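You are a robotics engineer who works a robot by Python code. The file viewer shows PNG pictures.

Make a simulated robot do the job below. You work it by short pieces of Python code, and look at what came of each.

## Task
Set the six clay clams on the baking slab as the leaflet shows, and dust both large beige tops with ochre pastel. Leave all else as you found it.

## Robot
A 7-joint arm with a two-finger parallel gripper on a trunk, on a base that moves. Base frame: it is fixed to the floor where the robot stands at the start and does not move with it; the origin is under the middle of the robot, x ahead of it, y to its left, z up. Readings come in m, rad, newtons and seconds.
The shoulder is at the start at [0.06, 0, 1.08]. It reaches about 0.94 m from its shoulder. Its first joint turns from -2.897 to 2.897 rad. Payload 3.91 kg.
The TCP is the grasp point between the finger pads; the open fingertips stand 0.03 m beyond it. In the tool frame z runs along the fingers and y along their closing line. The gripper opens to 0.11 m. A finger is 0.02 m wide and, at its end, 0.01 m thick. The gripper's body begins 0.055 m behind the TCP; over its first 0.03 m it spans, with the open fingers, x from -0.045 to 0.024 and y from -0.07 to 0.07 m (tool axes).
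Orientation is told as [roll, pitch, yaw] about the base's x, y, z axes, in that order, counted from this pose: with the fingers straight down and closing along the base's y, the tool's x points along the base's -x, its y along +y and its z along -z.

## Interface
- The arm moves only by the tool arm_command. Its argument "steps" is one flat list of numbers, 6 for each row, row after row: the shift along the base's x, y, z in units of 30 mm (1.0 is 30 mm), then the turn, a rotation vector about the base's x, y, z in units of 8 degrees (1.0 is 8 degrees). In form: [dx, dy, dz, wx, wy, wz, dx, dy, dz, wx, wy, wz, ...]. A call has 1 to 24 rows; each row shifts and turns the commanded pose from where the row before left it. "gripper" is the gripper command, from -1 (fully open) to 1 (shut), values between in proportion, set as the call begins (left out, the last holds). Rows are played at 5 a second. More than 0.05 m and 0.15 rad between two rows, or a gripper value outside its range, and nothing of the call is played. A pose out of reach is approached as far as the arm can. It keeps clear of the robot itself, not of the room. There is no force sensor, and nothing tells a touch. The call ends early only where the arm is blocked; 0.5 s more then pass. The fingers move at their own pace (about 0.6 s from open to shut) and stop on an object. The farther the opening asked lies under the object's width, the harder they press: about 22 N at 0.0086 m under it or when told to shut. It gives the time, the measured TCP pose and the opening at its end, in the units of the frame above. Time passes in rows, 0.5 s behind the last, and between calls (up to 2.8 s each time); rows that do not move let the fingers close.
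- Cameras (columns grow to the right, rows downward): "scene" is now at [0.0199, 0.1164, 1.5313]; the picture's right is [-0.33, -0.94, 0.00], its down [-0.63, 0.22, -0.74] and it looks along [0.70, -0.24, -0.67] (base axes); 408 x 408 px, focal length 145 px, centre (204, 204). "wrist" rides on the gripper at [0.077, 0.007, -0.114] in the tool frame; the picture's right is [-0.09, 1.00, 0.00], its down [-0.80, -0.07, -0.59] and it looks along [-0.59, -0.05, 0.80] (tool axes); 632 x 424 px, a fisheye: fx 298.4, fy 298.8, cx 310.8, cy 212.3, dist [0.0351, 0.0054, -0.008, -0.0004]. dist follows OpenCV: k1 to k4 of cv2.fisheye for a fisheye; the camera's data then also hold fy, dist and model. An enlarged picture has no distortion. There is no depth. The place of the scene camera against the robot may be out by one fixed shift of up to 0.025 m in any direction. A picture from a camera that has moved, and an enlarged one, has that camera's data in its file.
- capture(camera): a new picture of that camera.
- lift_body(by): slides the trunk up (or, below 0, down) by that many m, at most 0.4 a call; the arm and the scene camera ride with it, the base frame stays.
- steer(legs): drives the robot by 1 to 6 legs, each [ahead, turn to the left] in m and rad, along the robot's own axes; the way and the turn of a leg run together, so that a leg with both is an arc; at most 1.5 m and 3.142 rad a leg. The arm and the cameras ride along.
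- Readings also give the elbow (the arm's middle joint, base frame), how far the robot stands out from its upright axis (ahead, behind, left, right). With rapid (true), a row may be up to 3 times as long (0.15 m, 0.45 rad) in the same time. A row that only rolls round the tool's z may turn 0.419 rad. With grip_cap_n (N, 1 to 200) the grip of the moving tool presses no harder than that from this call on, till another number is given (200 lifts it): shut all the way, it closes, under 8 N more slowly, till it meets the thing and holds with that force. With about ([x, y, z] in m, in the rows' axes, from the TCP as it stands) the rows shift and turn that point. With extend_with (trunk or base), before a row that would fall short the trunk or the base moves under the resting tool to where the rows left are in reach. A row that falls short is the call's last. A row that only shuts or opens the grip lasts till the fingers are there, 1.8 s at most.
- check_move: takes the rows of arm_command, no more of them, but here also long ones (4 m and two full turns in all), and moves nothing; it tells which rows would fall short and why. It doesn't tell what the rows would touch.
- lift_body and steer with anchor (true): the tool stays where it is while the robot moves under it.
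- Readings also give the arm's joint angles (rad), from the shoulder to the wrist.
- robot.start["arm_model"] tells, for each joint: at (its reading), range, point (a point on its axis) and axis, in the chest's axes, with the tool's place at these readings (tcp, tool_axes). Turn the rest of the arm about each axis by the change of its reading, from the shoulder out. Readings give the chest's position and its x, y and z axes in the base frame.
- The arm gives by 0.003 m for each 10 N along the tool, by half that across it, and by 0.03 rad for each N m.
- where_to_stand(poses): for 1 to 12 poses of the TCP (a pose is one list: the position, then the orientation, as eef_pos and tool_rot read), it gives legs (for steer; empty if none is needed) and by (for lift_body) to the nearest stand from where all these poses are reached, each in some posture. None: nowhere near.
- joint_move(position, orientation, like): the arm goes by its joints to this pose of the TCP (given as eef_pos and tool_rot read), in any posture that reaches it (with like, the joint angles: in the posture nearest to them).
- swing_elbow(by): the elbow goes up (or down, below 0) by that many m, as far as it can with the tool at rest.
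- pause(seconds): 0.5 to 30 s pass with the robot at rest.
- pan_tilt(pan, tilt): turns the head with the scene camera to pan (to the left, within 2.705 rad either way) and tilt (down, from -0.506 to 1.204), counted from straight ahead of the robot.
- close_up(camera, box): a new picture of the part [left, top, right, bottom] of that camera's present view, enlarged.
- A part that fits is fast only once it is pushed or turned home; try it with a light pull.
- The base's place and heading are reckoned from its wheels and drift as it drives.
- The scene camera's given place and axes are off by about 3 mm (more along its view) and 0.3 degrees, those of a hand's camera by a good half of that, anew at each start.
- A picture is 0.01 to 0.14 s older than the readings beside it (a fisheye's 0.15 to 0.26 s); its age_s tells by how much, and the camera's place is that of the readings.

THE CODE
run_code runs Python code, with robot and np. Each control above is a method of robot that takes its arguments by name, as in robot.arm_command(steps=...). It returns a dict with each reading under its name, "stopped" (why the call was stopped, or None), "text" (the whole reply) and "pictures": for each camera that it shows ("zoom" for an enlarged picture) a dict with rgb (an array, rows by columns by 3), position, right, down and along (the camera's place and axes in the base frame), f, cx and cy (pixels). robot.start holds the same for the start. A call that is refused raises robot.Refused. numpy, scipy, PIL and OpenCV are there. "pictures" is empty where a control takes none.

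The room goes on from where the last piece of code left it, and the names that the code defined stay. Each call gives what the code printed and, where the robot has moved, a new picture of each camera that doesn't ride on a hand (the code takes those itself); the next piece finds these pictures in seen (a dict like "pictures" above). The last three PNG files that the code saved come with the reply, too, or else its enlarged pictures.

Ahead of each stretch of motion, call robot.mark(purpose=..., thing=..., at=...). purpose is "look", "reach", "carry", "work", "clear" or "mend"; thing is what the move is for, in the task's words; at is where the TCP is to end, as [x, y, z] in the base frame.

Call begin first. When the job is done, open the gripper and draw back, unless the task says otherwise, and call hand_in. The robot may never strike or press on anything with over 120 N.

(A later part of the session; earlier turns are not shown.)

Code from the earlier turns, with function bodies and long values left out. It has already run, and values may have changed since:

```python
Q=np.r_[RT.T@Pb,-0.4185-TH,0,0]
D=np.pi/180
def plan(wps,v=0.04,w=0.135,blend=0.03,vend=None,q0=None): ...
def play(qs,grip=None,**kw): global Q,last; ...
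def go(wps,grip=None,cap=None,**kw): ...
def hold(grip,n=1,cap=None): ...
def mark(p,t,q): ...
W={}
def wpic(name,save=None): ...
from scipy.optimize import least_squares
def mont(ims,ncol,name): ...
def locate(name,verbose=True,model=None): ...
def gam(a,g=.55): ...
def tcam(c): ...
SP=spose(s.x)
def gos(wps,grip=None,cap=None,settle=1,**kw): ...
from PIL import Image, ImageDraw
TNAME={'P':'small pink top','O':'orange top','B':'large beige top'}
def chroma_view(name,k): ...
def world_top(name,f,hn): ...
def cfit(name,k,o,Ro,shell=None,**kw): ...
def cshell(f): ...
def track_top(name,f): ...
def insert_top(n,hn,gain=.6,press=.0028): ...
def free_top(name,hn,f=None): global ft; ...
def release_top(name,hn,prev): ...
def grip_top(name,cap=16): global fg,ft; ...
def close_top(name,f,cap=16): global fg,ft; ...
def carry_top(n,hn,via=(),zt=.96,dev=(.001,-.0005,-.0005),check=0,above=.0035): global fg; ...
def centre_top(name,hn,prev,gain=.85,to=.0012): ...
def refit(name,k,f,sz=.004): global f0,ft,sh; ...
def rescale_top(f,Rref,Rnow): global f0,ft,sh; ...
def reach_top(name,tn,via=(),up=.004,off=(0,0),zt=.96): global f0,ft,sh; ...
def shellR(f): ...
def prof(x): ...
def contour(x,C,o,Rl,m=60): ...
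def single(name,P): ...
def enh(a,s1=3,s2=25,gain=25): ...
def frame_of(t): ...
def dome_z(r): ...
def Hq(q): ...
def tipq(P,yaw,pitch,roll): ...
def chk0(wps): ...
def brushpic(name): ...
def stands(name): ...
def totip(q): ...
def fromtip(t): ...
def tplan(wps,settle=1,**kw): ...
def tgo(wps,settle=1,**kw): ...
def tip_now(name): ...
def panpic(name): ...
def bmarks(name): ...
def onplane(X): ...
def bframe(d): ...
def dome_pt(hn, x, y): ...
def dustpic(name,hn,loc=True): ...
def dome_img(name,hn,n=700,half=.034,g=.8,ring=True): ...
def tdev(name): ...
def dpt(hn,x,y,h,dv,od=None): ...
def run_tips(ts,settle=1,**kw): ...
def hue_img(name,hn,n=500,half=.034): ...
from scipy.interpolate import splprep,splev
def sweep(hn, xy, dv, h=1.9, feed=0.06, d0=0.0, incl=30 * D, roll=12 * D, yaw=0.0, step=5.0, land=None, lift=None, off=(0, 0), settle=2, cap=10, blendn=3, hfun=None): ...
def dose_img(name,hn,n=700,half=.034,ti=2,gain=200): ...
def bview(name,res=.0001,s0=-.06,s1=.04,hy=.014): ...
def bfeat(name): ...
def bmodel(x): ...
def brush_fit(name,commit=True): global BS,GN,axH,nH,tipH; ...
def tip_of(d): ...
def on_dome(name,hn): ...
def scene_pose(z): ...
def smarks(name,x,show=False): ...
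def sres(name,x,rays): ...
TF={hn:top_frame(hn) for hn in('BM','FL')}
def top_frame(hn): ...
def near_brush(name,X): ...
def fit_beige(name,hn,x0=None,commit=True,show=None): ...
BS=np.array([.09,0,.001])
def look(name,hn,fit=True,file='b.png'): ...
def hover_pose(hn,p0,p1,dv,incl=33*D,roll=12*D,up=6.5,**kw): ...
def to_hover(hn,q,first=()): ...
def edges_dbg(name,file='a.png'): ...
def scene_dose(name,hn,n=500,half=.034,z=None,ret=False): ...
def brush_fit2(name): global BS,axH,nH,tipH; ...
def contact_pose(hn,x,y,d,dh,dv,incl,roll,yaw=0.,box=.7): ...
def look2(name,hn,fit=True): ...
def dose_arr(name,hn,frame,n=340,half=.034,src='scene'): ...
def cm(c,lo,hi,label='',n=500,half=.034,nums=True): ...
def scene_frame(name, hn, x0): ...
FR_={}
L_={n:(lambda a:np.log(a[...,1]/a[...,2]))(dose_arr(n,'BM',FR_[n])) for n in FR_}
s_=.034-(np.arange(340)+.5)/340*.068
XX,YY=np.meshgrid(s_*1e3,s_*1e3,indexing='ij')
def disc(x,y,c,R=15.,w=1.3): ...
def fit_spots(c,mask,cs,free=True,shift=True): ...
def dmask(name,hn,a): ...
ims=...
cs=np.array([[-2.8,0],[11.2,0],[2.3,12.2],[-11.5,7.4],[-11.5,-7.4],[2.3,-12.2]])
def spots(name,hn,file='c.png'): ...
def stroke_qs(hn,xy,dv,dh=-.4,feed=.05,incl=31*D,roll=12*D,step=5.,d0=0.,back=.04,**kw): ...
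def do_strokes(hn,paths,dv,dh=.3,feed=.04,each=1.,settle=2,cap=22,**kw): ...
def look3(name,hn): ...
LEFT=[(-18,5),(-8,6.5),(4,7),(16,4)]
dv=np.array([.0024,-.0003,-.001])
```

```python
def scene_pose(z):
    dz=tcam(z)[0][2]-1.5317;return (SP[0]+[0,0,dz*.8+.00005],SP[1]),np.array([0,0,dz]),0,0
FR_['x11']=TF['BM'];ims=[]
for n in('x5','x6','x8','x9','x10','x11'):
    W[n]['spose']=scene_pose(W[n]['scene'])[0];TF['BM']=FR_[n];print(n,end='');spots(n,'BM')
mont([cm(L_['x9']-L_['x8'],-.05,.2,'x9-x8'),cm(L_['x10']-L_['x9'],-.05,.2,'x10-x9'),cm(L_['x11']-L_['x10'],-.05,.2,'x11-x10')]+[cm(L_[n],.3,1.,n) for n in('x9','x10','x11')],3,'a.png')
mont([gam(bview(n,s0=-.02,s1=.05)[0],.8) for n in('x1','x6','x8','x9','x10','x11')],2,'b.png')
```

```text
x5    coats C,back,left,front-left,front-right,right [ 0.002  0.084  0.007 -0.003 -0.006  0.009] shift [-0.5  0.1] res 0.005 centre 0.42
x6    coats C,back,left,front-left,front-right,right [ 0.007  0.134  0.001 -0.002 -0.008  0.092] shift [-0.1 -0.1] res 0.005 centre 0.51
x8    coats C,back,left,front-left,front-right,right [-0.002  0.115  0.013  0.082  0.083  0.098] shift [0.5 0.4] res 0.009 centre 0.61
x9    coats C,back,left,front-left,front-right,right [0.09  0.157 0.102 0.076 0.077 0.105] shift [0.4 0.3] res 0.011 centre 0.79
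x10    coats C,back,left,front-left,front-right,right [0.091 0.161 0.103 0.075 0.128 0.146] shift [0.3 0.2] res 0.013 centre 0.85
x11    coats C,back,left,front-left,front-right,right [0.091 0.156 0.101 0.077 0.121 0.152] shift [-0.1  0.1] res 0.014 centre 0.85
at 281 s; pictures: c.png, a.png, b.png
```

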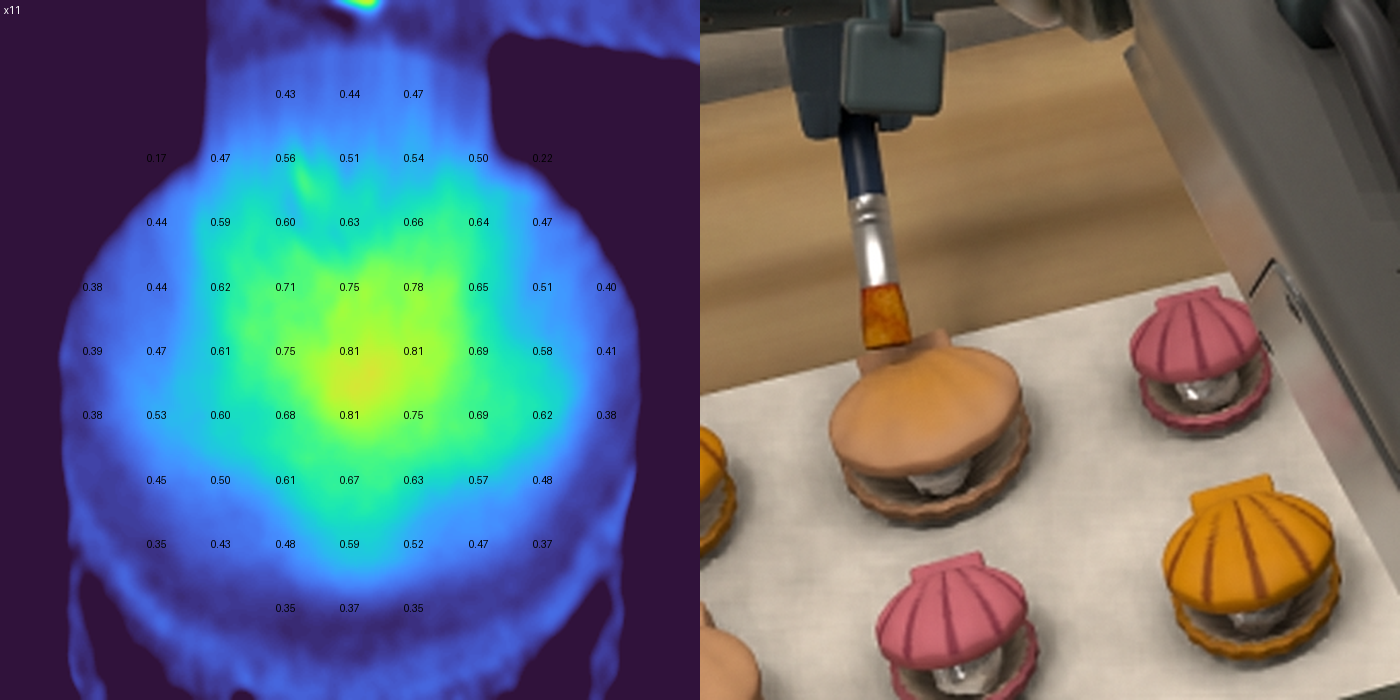

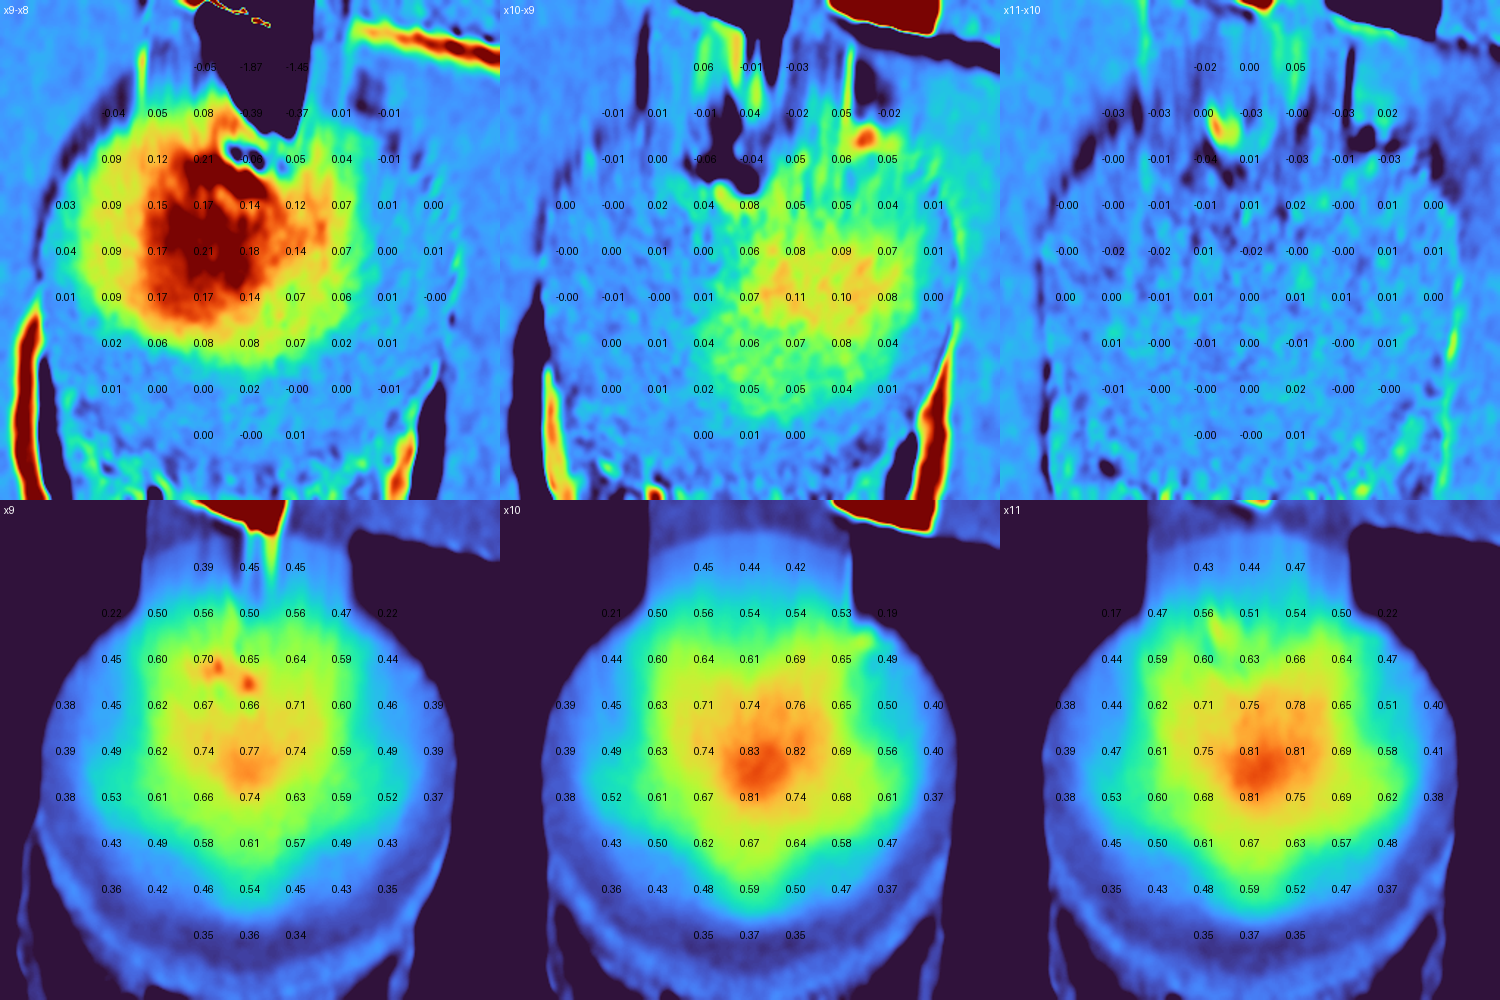

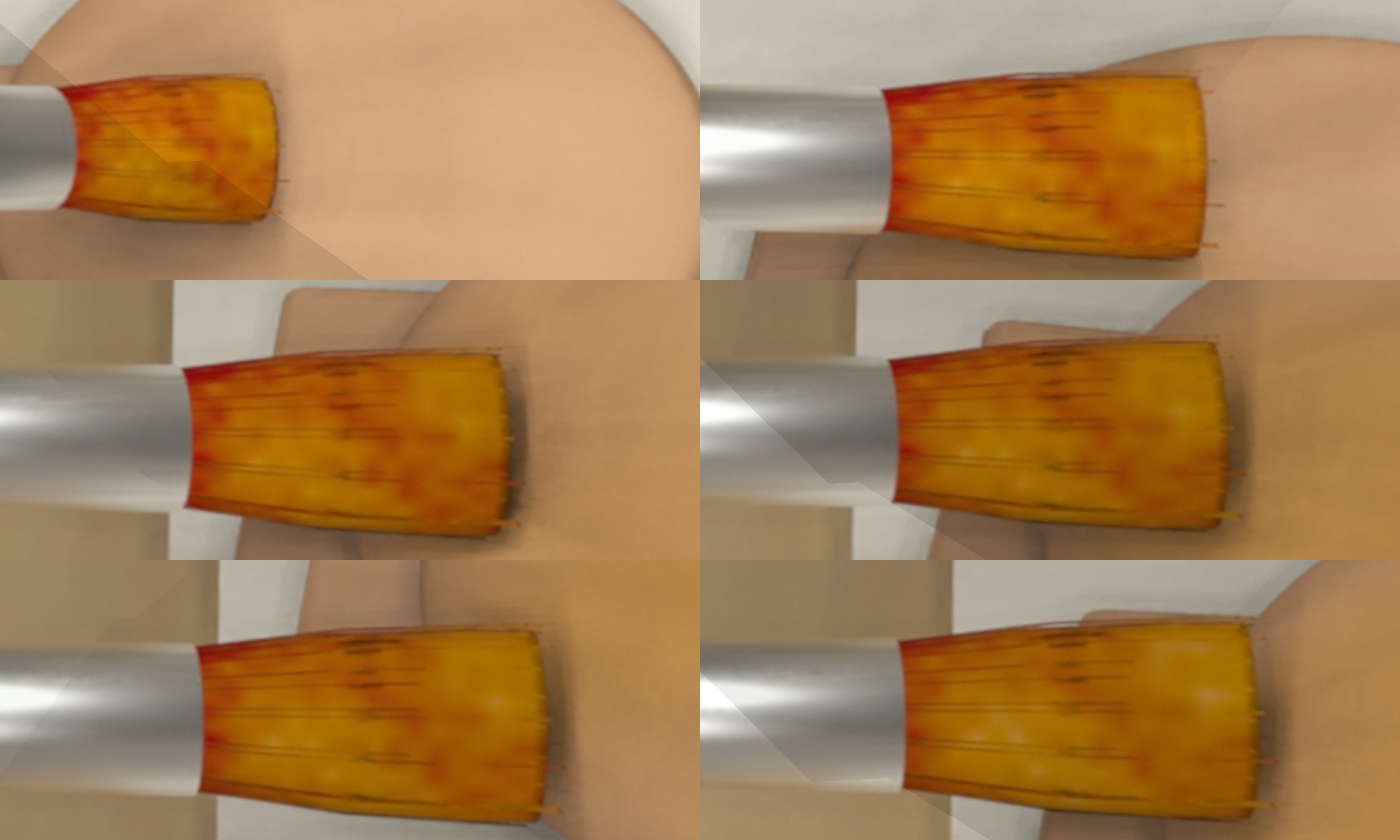

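```python
dv=np.array([.0022,-.0004,-.001])
do_strokes('BM',[[(-19,6),(-8,8),(4,9),(16,5)],[(-19,3),(-8,4),(4,4),(16,2)]],dv,dh=-.4,feed=.04,each=1.4);look3('x12','BM')
mont([gam(bview(n,s0=-.02,s1=.05)[0],.8) for n in('x11','x12')],2,'b.png')
```

```text
t 288.5 cmd [0.843  0.1854 0.965 ] [  0.  -20.8  12. ] | meas-cmd mm [ 0.8 -1.7 -2. ] rot mrad [-5.1 -0.8  6.1] grip 0.0108 stopped None
   joints [-0.337, 0.738, -0.148, 1.503, 0.422, 0.541, -0.12] elbow [0.4769 0.092  1.3361] chest z 1.0813
x12 dev [ 0.37 -0.51 -1.77 -6.   -1.6   9.29] read [ 1.2  0.3 -1.3 -5.5 -1.6  9.3] sd [0.21 0.32 0.12] res mm 0.010 {'edge': 49}
x12 pivot deg 35.49 slide mm -0.42 up 1.25 tip [-78.6   0.6 -41.2] res [-0.4  0.6 -0.7 -0.2 -0.2] scene [-0.3  0.5  0.2]
    tip on dome [14.7  0.6] z 17.9 h 4.3
    tip dev mm [ 0.4 -1.4 -1.9]
    BM centre moved mm [ 1.8 -0.9 -0. ] roll/pitch/yaw [0.  0.  8.8] n 47 res 0.03
    coats C,back,left,front-left,front-right,right [0.159 0.763 0.13  0.128 0.12  0.136] shift [0.2 0.1] res 0.018 centre 1.36
at 289 s; pictures: scene, a.png, c.png, b.png
```

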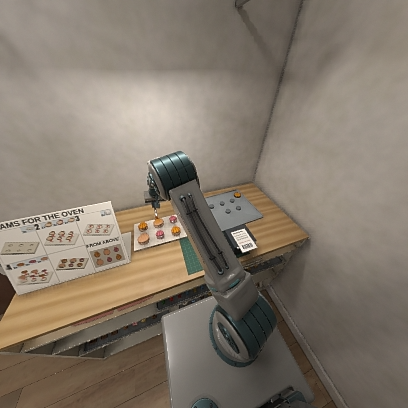

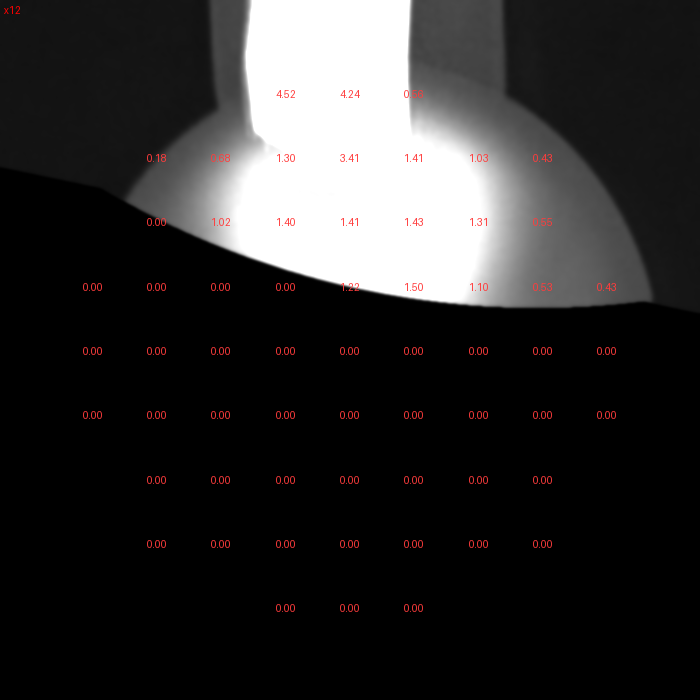

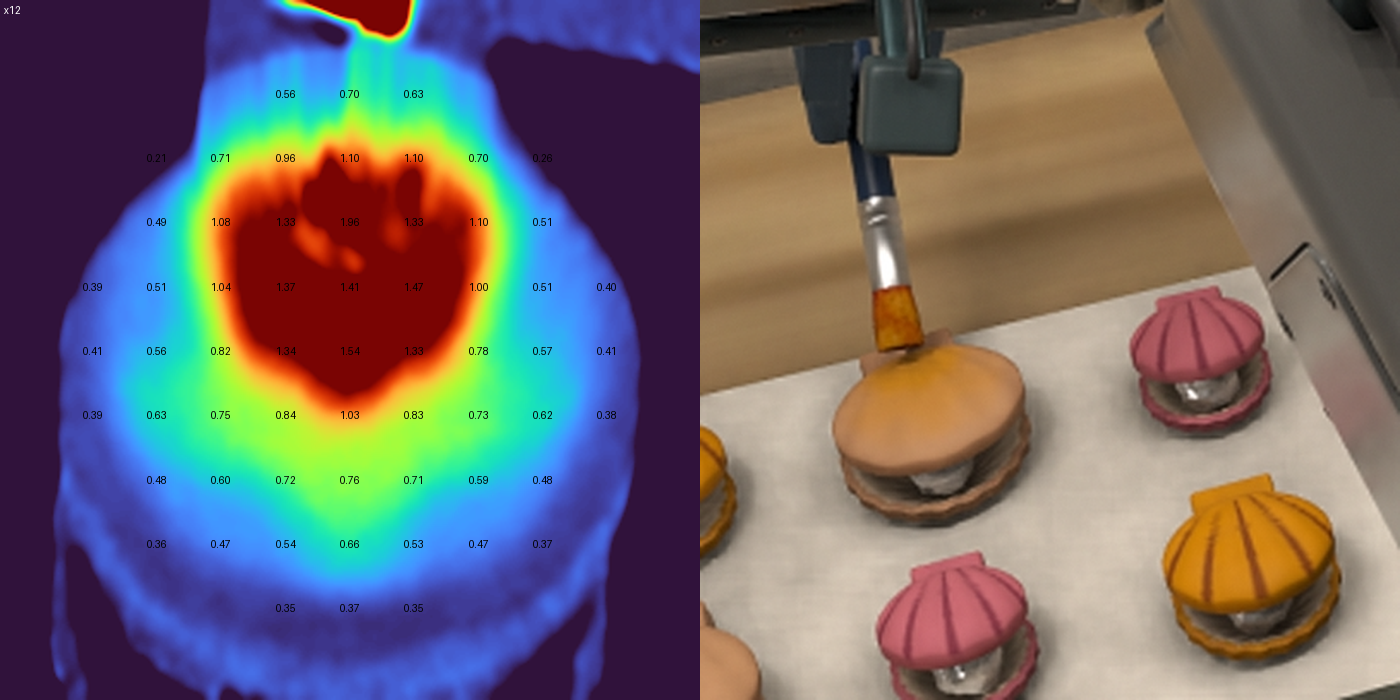

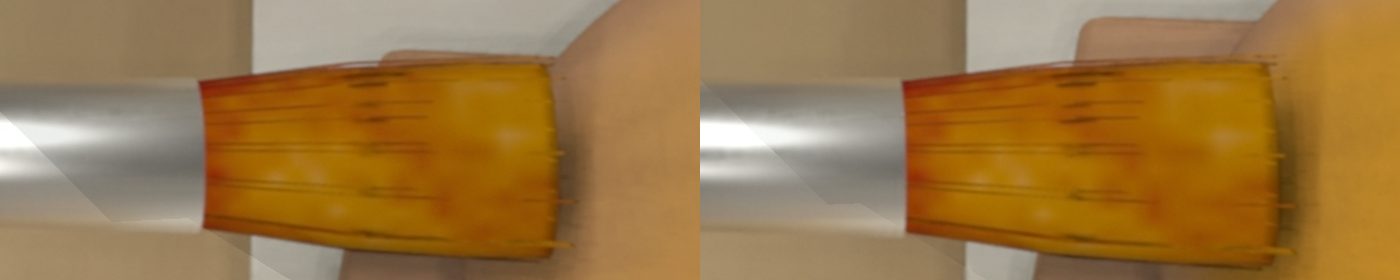

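```python
dv=np.array([.0015,-.0008,-.001])
do_strokes('BM',[[(-20,-7),(-10,-11),(3,-14),(12,-13)]],dv,dh=-.6,feed=.06,step=3.3);look3('x13','BM')
```

```text
t 292.8 cmd [0.8407 0.1706 0.9644] [  0.  -23.5  12. ] | meas-cmd mm [ 2.8 -2.1 -2.6] rot mrad [ 1.4 -1.1  6.6] grip 0.0108 stopped None
   joints [-0.29, 0.716, -0.106, 1.559, 0.436, 0.461, -0.175] elbow [0.4755 0.0752 1.343 ] chest z 1.0813
x13 dev [ 2.02  0.17 -2.51  0.42 -0.8   8.85] read [ 2.8  0.  -2.   0.4 -0.9  8.9] sd [0.5  0.6  0.96] res mm 0.012 {'edge': 42}
x13 pivot deg 39.44 slide mm -0.51 up 1.24 tip [-79.2   0.1 -35.3] res [-0.5  0.8 -0.7 -0.4 -0.2] scene [-0.5  0.2 -0.1]
    tip on dome [ 11.9 -13.8] z 18.4 h 6.2
    tip dev mm [ 2.  -0.3 -2.6]
    BM centre moved mm [ 2.  -0.8 -0. ] roll/pitch/yaw [-0.  -0.   9.3] n 41 res 0.02
    coats C,back,left,front-left,front-right,right [0.22  0.745 0.148 0.117 0.182 0.227] shift [0.4 0.4] res 0.022 centre 1.51
at 293 s; pictures: scene, b.png, a.png, c.png
```

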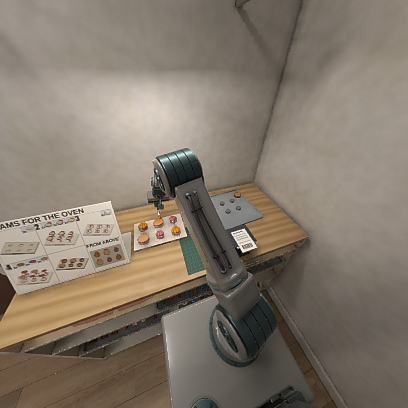

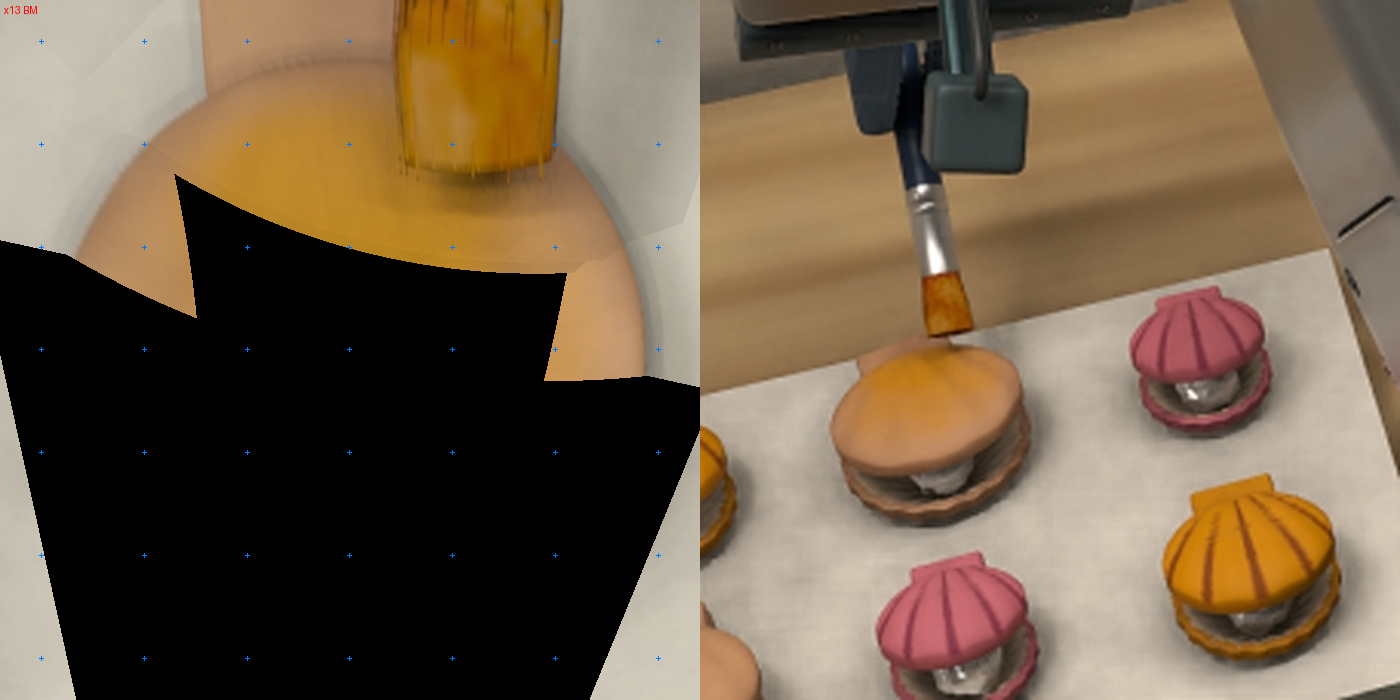

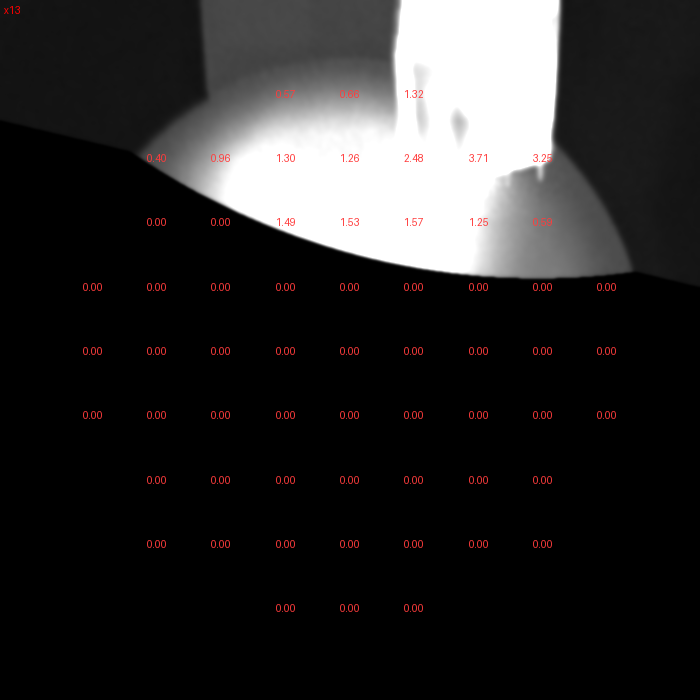

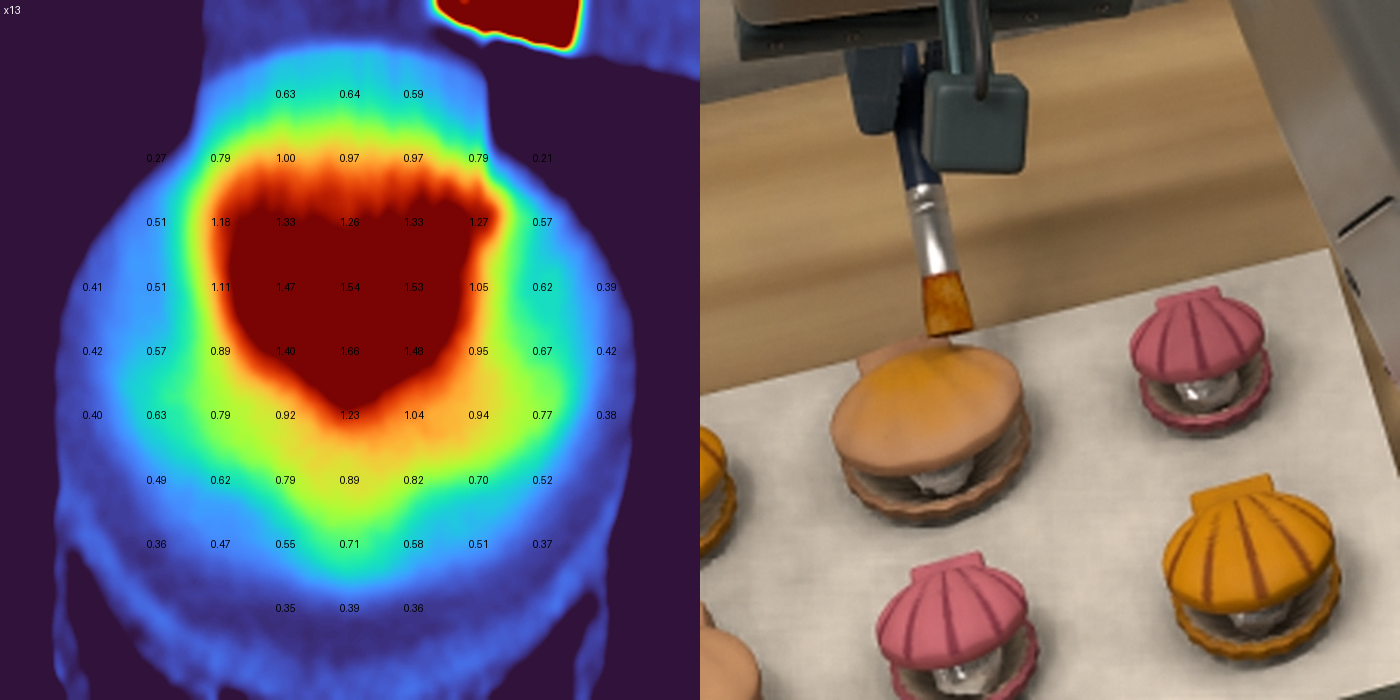

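```python
dv=np.array([.002,-.0005,-.0017])
LEFT=[(-20,7),(-10,11),(3,14),(12,13)];RIGHT=[(-20,-6),(-10,-10),(3,-13),(12,-12)]
do_strokes('BM',[LEFT],dv,dh=-.5,feed=.05,step=3.3,incl=29*D);look3('x14','BM')
do_strokes('BM',[RIGHT],dv,dh=-.5,feed=.05,step=3.3,incl=29*D);look3('x15','BM')
mont([gam(bview(n,s0=-.02,s1=.05)[0],.8) for n in('x12','x13','x14','x15')],2,'b.png')
```

```text
t 297.1 cmd [0.8377 0.1984 0.9636] [  0.  -25.1  12. ] | meas-cmd mm [ 0.9 -1.5 -1.7] rot mrad [-2.2  1.1  5. ] grip 0.0108 stopped None
   joints [-0.374, 0.716, -0.154, 1.569, 0.463, 0.424, -0.15] elbow [0.468  0.0975 1.343 ] chest z 1.0782
x14 dev [ 0.92 -0.04 -1.96 -3.    0.46  7.91] read [ 1.6  0.1 -0.8 -2.8  0.6  7.8] sd [0.21 0.32 0.1 ] res mm 0.009 {'edge': 41}
x14 pivot deg 40.60 slide mm -0.62 up 1.25 tip [-79.2   1.2 -33.5] res [-0.4  0.6 -0.4 -0.6 -0.2] scene [ 2.5 -0.1 -0.5]
    tip on dome [12.8 14.3] z 18.4 h 6.7
    tip dev mm [ 0.8 -0.7 -2. ]
    BM centre moved mm [ 2.1 -0.2 -0. ] roll/pitch/yaw [ 0.  -0.   8.9] n 49 res 0.03
    coats C,back,left,front-left,front-right,right [0.225 0.743 0.185 0.126 0.171 0.247] shift [0.5 0.1] res 0.023 centre 1.54
t 301.6 cmd [0.8408 0.1729 0.962 ] [  0.  -26.3  12. ] | meas-cmd mm [ 1.9 -2.  -0.6] rot mrad [ 1.4 -1.7  7.7] grip 0.0108 stopped None
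   joints [-0.297, 0.702, -0.105, 1.6, 0.471, 0.386, -0.216] elbow [0.4693 0.0791 1.3438] chest z 1.0783
x15 dev [ 0.36  0.04 -0.81  0.19 -0.55 10.16] read [ 1.  -0.  -0.4  0.4 -0.6  9.9] sd [0.53 0.61 0.93] res mm 0.010 {'edge': 40}
x15 pivot deg 41.17 slide mm -1.03 up 1.40 tip [-78.8   0.8 -32.5] res [ 1.  -1.6 38.3 -1.5  0.3] scene [-0.3 -0.1 -0.3]
    tip on dome [ 12.5 -12.4] z 17.8 h 5.3
    tip dev mm [ 0.3 -0.5 -0.8]
    BM centre moved mm [2.  0.3 0. ] roll/pitch/yaw [ 0.  -0.   8.8] n 40 res 0.02
    coats C,back,left,front-left,front-right,right [0.243 0.679 0.19  0.124 0.168 0.804] shift [1.  0.1] res 0.030 centre 1.77
at 302 s; pictures: scene, a.png, c.png, b.png
```

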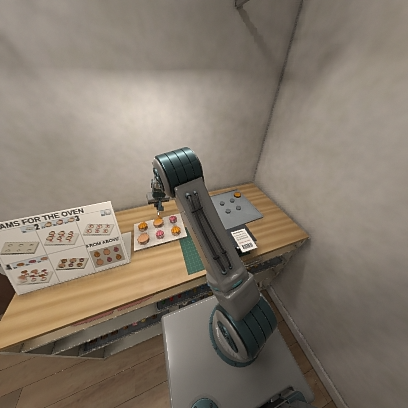

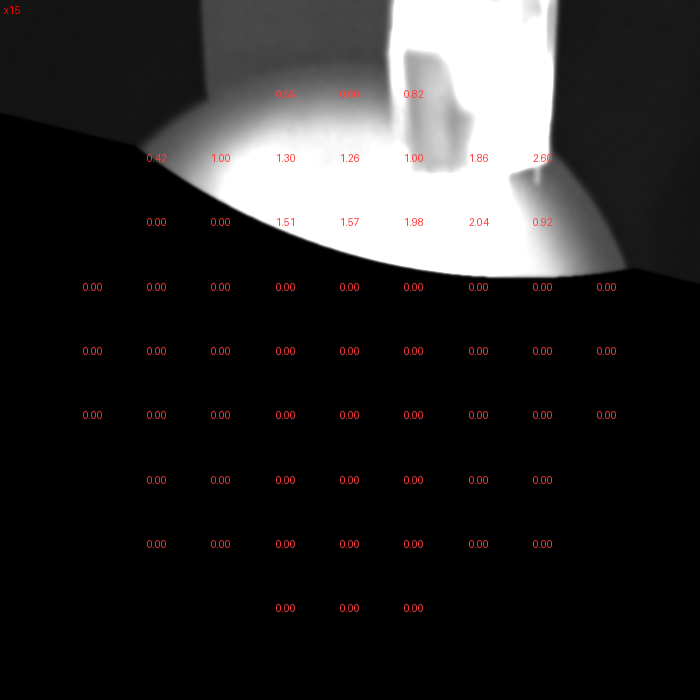

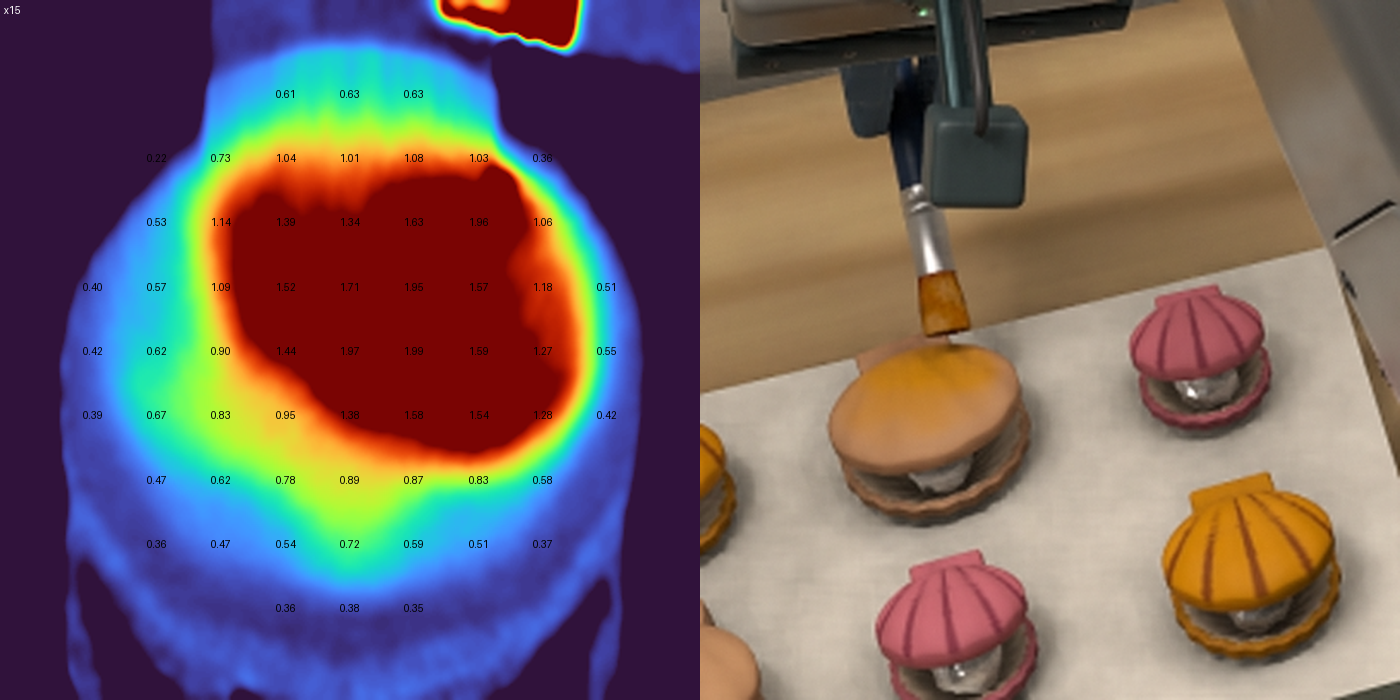

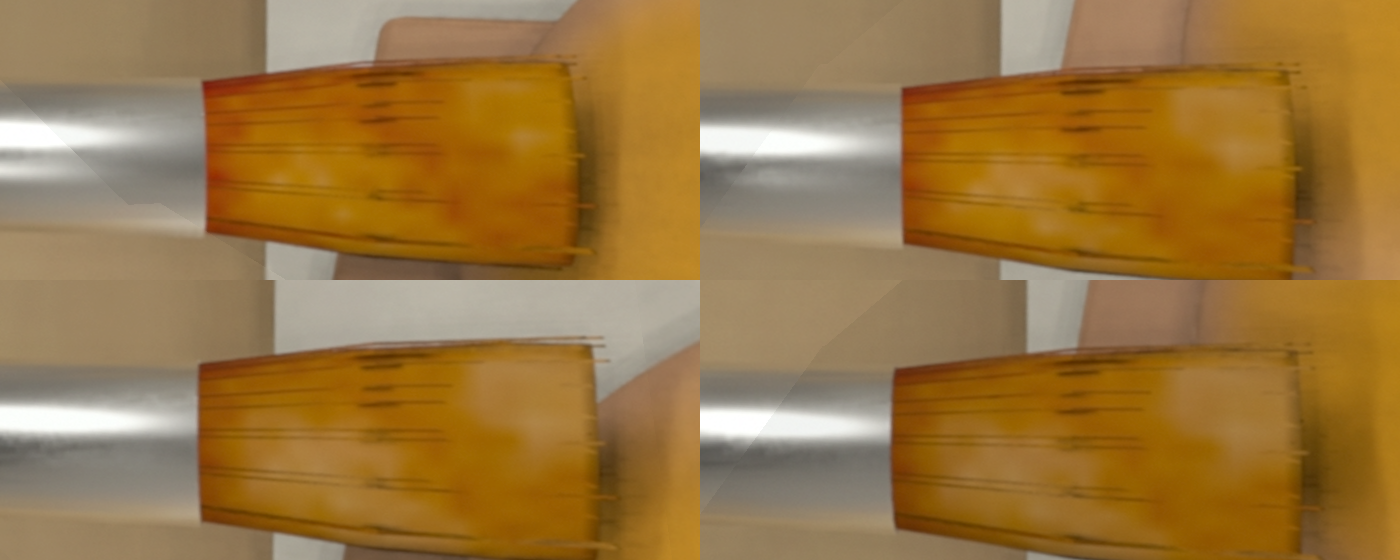

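```python
import inspect
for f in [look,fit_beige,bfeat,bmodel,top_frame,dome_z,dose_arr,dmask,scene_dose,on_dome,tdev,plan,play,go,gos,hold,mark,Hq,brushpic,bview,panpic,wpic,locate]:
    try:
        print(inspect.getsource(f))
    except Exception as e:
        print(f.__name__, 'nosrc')
print(look3('y0','BM'))
```

```text
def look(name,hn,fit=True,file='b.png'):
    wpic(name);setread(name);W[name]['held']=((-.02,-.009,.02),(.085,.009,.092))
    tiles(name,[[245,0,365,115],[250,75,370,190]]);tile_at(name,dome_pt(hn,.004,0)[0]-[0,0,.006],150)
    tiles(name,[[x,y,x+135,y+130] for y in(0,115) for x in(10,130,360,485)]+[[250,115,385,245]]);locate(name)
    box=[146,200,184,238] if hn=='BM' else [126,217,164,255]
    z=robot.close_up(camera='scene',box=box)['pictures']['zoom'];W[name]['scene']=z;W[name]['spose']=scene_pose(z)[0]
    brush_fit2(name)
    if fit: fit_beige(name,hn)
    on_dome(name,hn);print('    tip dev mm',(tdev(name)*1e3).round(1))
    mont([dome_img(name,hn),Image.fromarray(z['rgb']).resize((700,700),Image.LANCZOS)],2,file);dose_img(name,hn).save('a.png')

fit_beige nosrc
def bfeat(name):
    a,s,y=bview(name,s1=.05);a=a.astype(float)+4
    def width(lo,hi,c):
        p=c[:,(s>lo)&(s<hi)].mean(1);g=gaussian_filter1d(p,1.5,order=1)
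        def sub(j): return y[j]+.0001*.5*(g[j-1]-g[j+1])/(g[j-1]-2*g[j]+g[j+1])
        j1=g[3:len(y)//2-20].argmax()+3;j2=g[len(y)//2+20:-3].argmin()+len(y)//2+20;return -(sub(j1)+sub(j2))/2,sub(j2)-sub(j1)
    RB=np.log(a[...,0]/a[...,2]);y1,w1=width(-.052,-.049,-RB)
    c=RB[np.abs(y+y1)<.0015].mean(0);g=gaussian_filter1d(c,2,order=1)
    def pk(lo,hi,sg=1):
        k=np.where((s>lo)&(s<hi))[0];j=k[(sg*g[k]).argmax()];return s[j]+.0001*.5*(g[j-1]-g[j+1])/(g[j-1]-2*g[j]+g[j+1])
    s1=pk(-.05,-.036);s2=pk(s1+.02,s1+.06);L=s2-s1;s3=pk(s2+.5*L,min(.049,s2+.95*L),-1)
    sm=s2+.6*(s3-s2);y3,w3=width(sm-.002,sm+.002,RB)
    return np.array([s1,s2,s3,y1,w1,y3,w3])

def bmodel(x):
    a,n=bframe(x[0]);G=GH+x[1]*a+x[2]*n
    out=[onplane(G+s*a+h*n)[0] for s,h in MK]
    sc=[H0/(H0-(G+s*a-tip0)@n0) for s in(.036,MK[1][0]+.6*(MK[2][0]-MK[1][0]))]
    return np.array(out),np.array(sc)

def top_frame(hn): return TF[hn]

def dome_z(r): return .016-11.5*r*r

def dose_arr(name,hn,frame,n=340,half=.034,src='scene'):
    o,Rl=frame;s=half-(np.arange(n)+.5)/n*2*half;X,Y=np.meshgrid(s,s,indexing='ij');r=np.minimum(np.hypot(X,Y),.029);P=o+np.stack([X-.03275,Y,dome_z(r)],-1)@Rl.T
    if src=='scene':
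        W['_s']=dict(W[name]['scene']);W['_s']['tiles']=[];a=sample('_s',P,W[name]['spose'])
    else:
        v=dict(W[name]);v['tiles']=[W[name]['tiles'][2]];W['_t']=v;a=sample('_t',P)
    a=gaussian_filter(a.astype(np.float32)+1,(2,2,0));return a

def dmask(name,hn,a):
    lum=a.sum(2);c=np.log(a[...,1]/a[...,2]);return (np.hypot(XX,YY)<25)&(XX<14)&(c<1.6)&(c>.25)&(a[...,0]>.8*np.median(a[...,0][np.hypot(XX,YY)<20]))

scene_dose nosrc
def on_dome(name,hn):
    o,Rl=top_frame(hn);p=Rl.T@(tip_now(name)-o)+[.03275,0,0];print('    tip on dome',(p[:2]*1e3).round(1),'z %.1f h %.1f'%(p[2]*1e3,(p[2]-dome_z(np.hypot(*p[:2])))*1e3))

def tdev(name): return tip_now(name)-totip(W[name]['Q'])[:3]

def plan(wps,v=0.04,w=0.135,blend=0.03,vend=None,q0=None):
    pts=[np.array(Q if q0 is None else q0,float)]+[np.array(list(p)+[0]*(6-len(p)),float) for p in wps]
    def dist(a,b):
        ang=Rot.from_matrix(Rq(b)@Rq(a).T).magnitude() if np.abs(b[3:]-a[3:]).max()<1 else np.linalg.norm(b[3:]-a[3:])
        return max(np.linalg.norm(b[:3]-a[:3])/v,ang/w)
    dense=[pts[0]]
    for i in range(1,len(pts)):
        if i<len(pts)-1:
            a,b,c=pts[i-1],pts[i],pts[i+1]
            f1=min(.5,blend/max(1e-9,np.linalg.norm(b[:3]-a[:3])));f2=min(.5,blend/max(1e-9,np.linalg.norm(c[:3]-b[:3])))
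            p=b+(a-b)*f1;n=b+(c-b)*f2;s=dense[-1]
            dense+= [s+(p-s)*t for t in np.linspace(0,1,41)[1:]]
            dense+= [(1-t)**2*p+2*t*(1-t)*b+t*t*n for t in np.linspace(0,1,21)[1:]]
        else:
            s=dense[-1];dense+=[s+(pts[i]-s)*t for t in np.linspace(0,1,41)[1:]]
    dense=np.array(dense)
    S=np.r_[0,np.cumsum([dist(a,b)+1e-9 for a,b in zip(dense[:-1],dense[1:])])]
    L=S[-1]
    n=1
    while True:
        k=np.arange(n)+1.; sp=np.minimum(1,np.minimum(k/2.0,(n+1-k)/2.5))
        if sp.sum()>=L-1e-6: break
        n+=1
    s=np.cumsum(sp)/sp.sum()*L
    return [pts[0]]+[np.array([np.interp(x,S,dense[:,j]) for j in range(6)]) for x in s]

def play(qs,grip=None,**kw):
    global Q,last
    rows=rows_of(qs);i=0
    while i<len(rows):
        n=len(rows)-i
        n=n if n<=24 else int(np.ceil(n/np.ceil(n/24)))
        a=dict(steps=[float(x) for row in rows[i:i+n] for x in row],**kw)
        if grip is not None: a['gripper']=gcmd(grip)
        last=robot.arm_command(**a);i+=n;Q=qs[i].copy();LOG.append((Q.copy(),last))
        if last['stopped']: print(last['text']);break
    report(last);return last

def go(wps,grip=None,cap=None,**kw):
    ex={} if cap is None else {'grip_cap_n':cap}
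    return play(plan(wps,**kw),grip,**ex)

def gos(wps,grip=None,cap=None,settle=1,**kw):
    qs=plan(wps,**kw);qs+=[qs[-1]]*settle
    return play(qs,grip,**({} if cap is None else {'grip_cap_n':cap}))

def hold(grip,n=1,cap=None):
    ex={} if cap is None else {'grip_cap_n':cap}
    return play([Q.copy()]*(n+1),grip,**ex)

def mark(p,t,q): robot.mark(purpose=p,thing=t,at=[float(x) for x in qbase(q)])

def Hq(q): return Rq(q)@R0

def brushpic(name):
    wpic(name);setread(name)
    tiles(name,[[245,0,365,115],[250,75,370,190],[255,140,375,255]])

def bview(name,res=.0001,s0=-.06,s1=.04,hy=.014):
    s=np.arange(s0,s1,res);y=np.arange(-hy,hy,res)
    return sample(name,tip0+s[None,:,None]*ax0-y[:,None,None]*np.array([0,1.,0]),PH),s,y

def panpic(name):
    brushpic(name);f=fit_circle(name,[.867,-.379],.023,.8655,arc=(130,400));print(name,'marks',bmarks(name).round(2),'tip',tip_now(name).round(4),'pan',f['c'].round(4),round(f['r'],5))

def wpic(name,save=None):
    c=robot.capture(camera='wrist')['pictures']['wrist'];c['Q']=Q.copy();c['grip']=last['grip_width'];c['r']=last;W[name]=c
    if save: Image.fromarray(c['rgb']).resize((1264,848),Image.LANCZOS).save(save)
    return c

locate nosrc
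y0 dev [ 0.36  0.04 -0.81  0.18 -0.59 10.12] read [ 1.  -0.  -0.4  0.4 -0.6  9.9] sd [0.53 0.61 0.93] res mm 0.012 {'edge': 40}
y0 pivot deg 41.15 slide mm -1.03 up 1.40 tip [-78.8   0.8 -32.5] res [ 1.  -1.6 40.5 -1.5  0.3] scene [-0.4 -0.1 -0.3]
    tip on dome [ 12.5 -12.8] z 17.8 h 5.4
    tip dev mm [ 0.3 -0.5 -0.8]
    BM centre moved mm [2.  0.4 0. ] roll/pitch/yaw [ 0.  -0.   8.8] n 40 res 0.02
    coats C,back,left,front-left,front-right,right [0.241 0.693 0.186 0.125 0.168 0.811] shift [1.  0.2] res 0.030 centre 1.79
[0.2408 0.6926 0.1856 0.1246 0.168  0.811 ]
at 302 s; pictures: b.png, a.png, c.png
```

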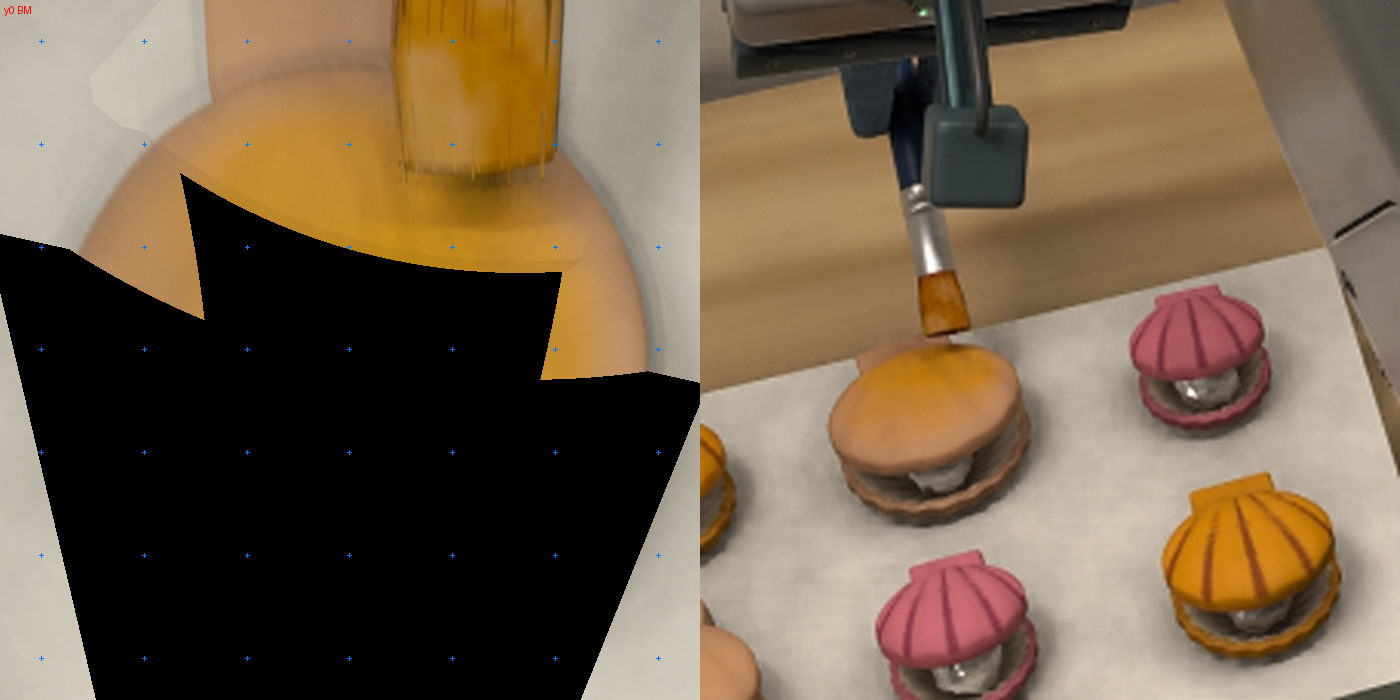

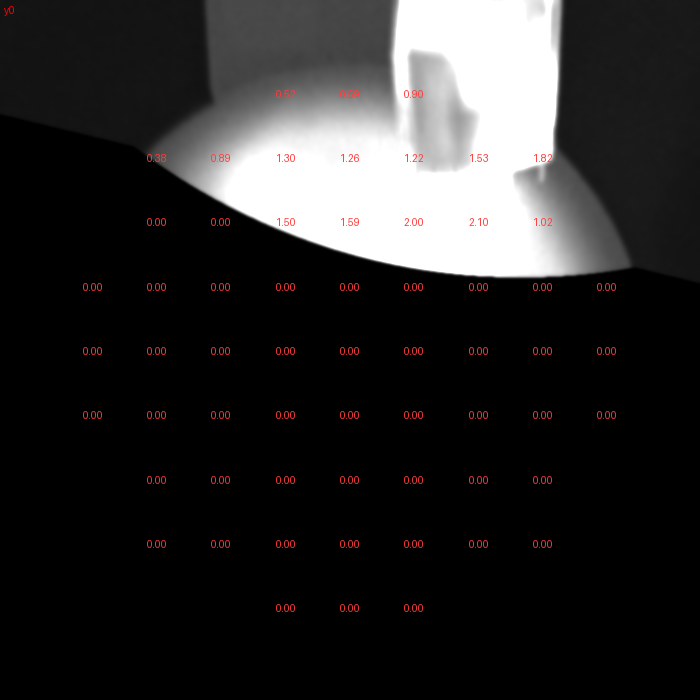

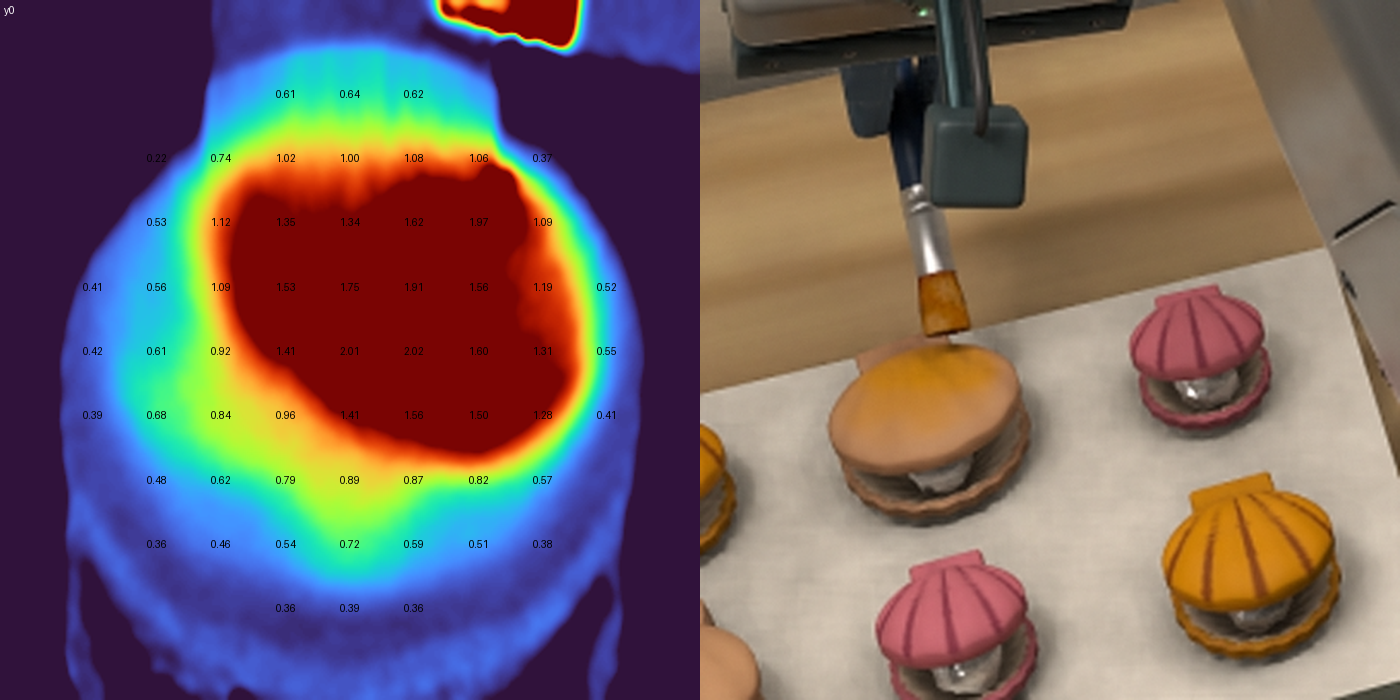

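```python
dv=np.array([.0015,-.0005,-.001])
do_strokes('BM',[[(-20,7),(-10,11),(3,14),(11,13.5)]],dv,dh=-.6,feed=.06,step=3.3)
look3('y1','BM')
```

```text
t 305.7 cmd [0.8339 0.1997 0.9639] [  0.  -29.1  12. ] | meas-cmd mm [ 1.6 -1.  -2.2] rot mrad [-0.4 -3.4  6.8] grip 0.0109 stopped None
   joints [-0.36, 0.691, -0.112, 1.635, 0.464, 0.3, -0.173] elbow [0.4632 0.0935 1.3483] chest z 1.0782
y1 dev [ 0.87  1.01 -2.39 -1.31 -2.84  9.04] read [ 1.7  1.  -1.9 -1.3 -2.9  9.3] sd [0.21 0.33 0.1 ] res mm 0.006 {'edge': 36}
y1 pivot deg 43.79 slide mm -0.81 up 1.23 tip [-79.1   0.7 -28.7] res [-0.5  0.7 -0.4 -1.  -0.2] scene [-0.8 -0.3 -0.7]
    tip on dome [11.5 14.3] z 18.0 h 5.9
    tip dev mm [ 1.   0.4 -2.6]
    BM centre moved mm [ 2.  -0.1  0. ] roll/pitch/yaw [ 0.  -0.   8.8] n 48 res 0.02
    coats C,back,left,front-left,front-right,right [0.239 0.642 0.185 0.128 0.163 0.833] shift [0.9 0.4] res 0.029 centre 1.79
at 306 s; pictures: scene, b.png, a.png, c.png
```

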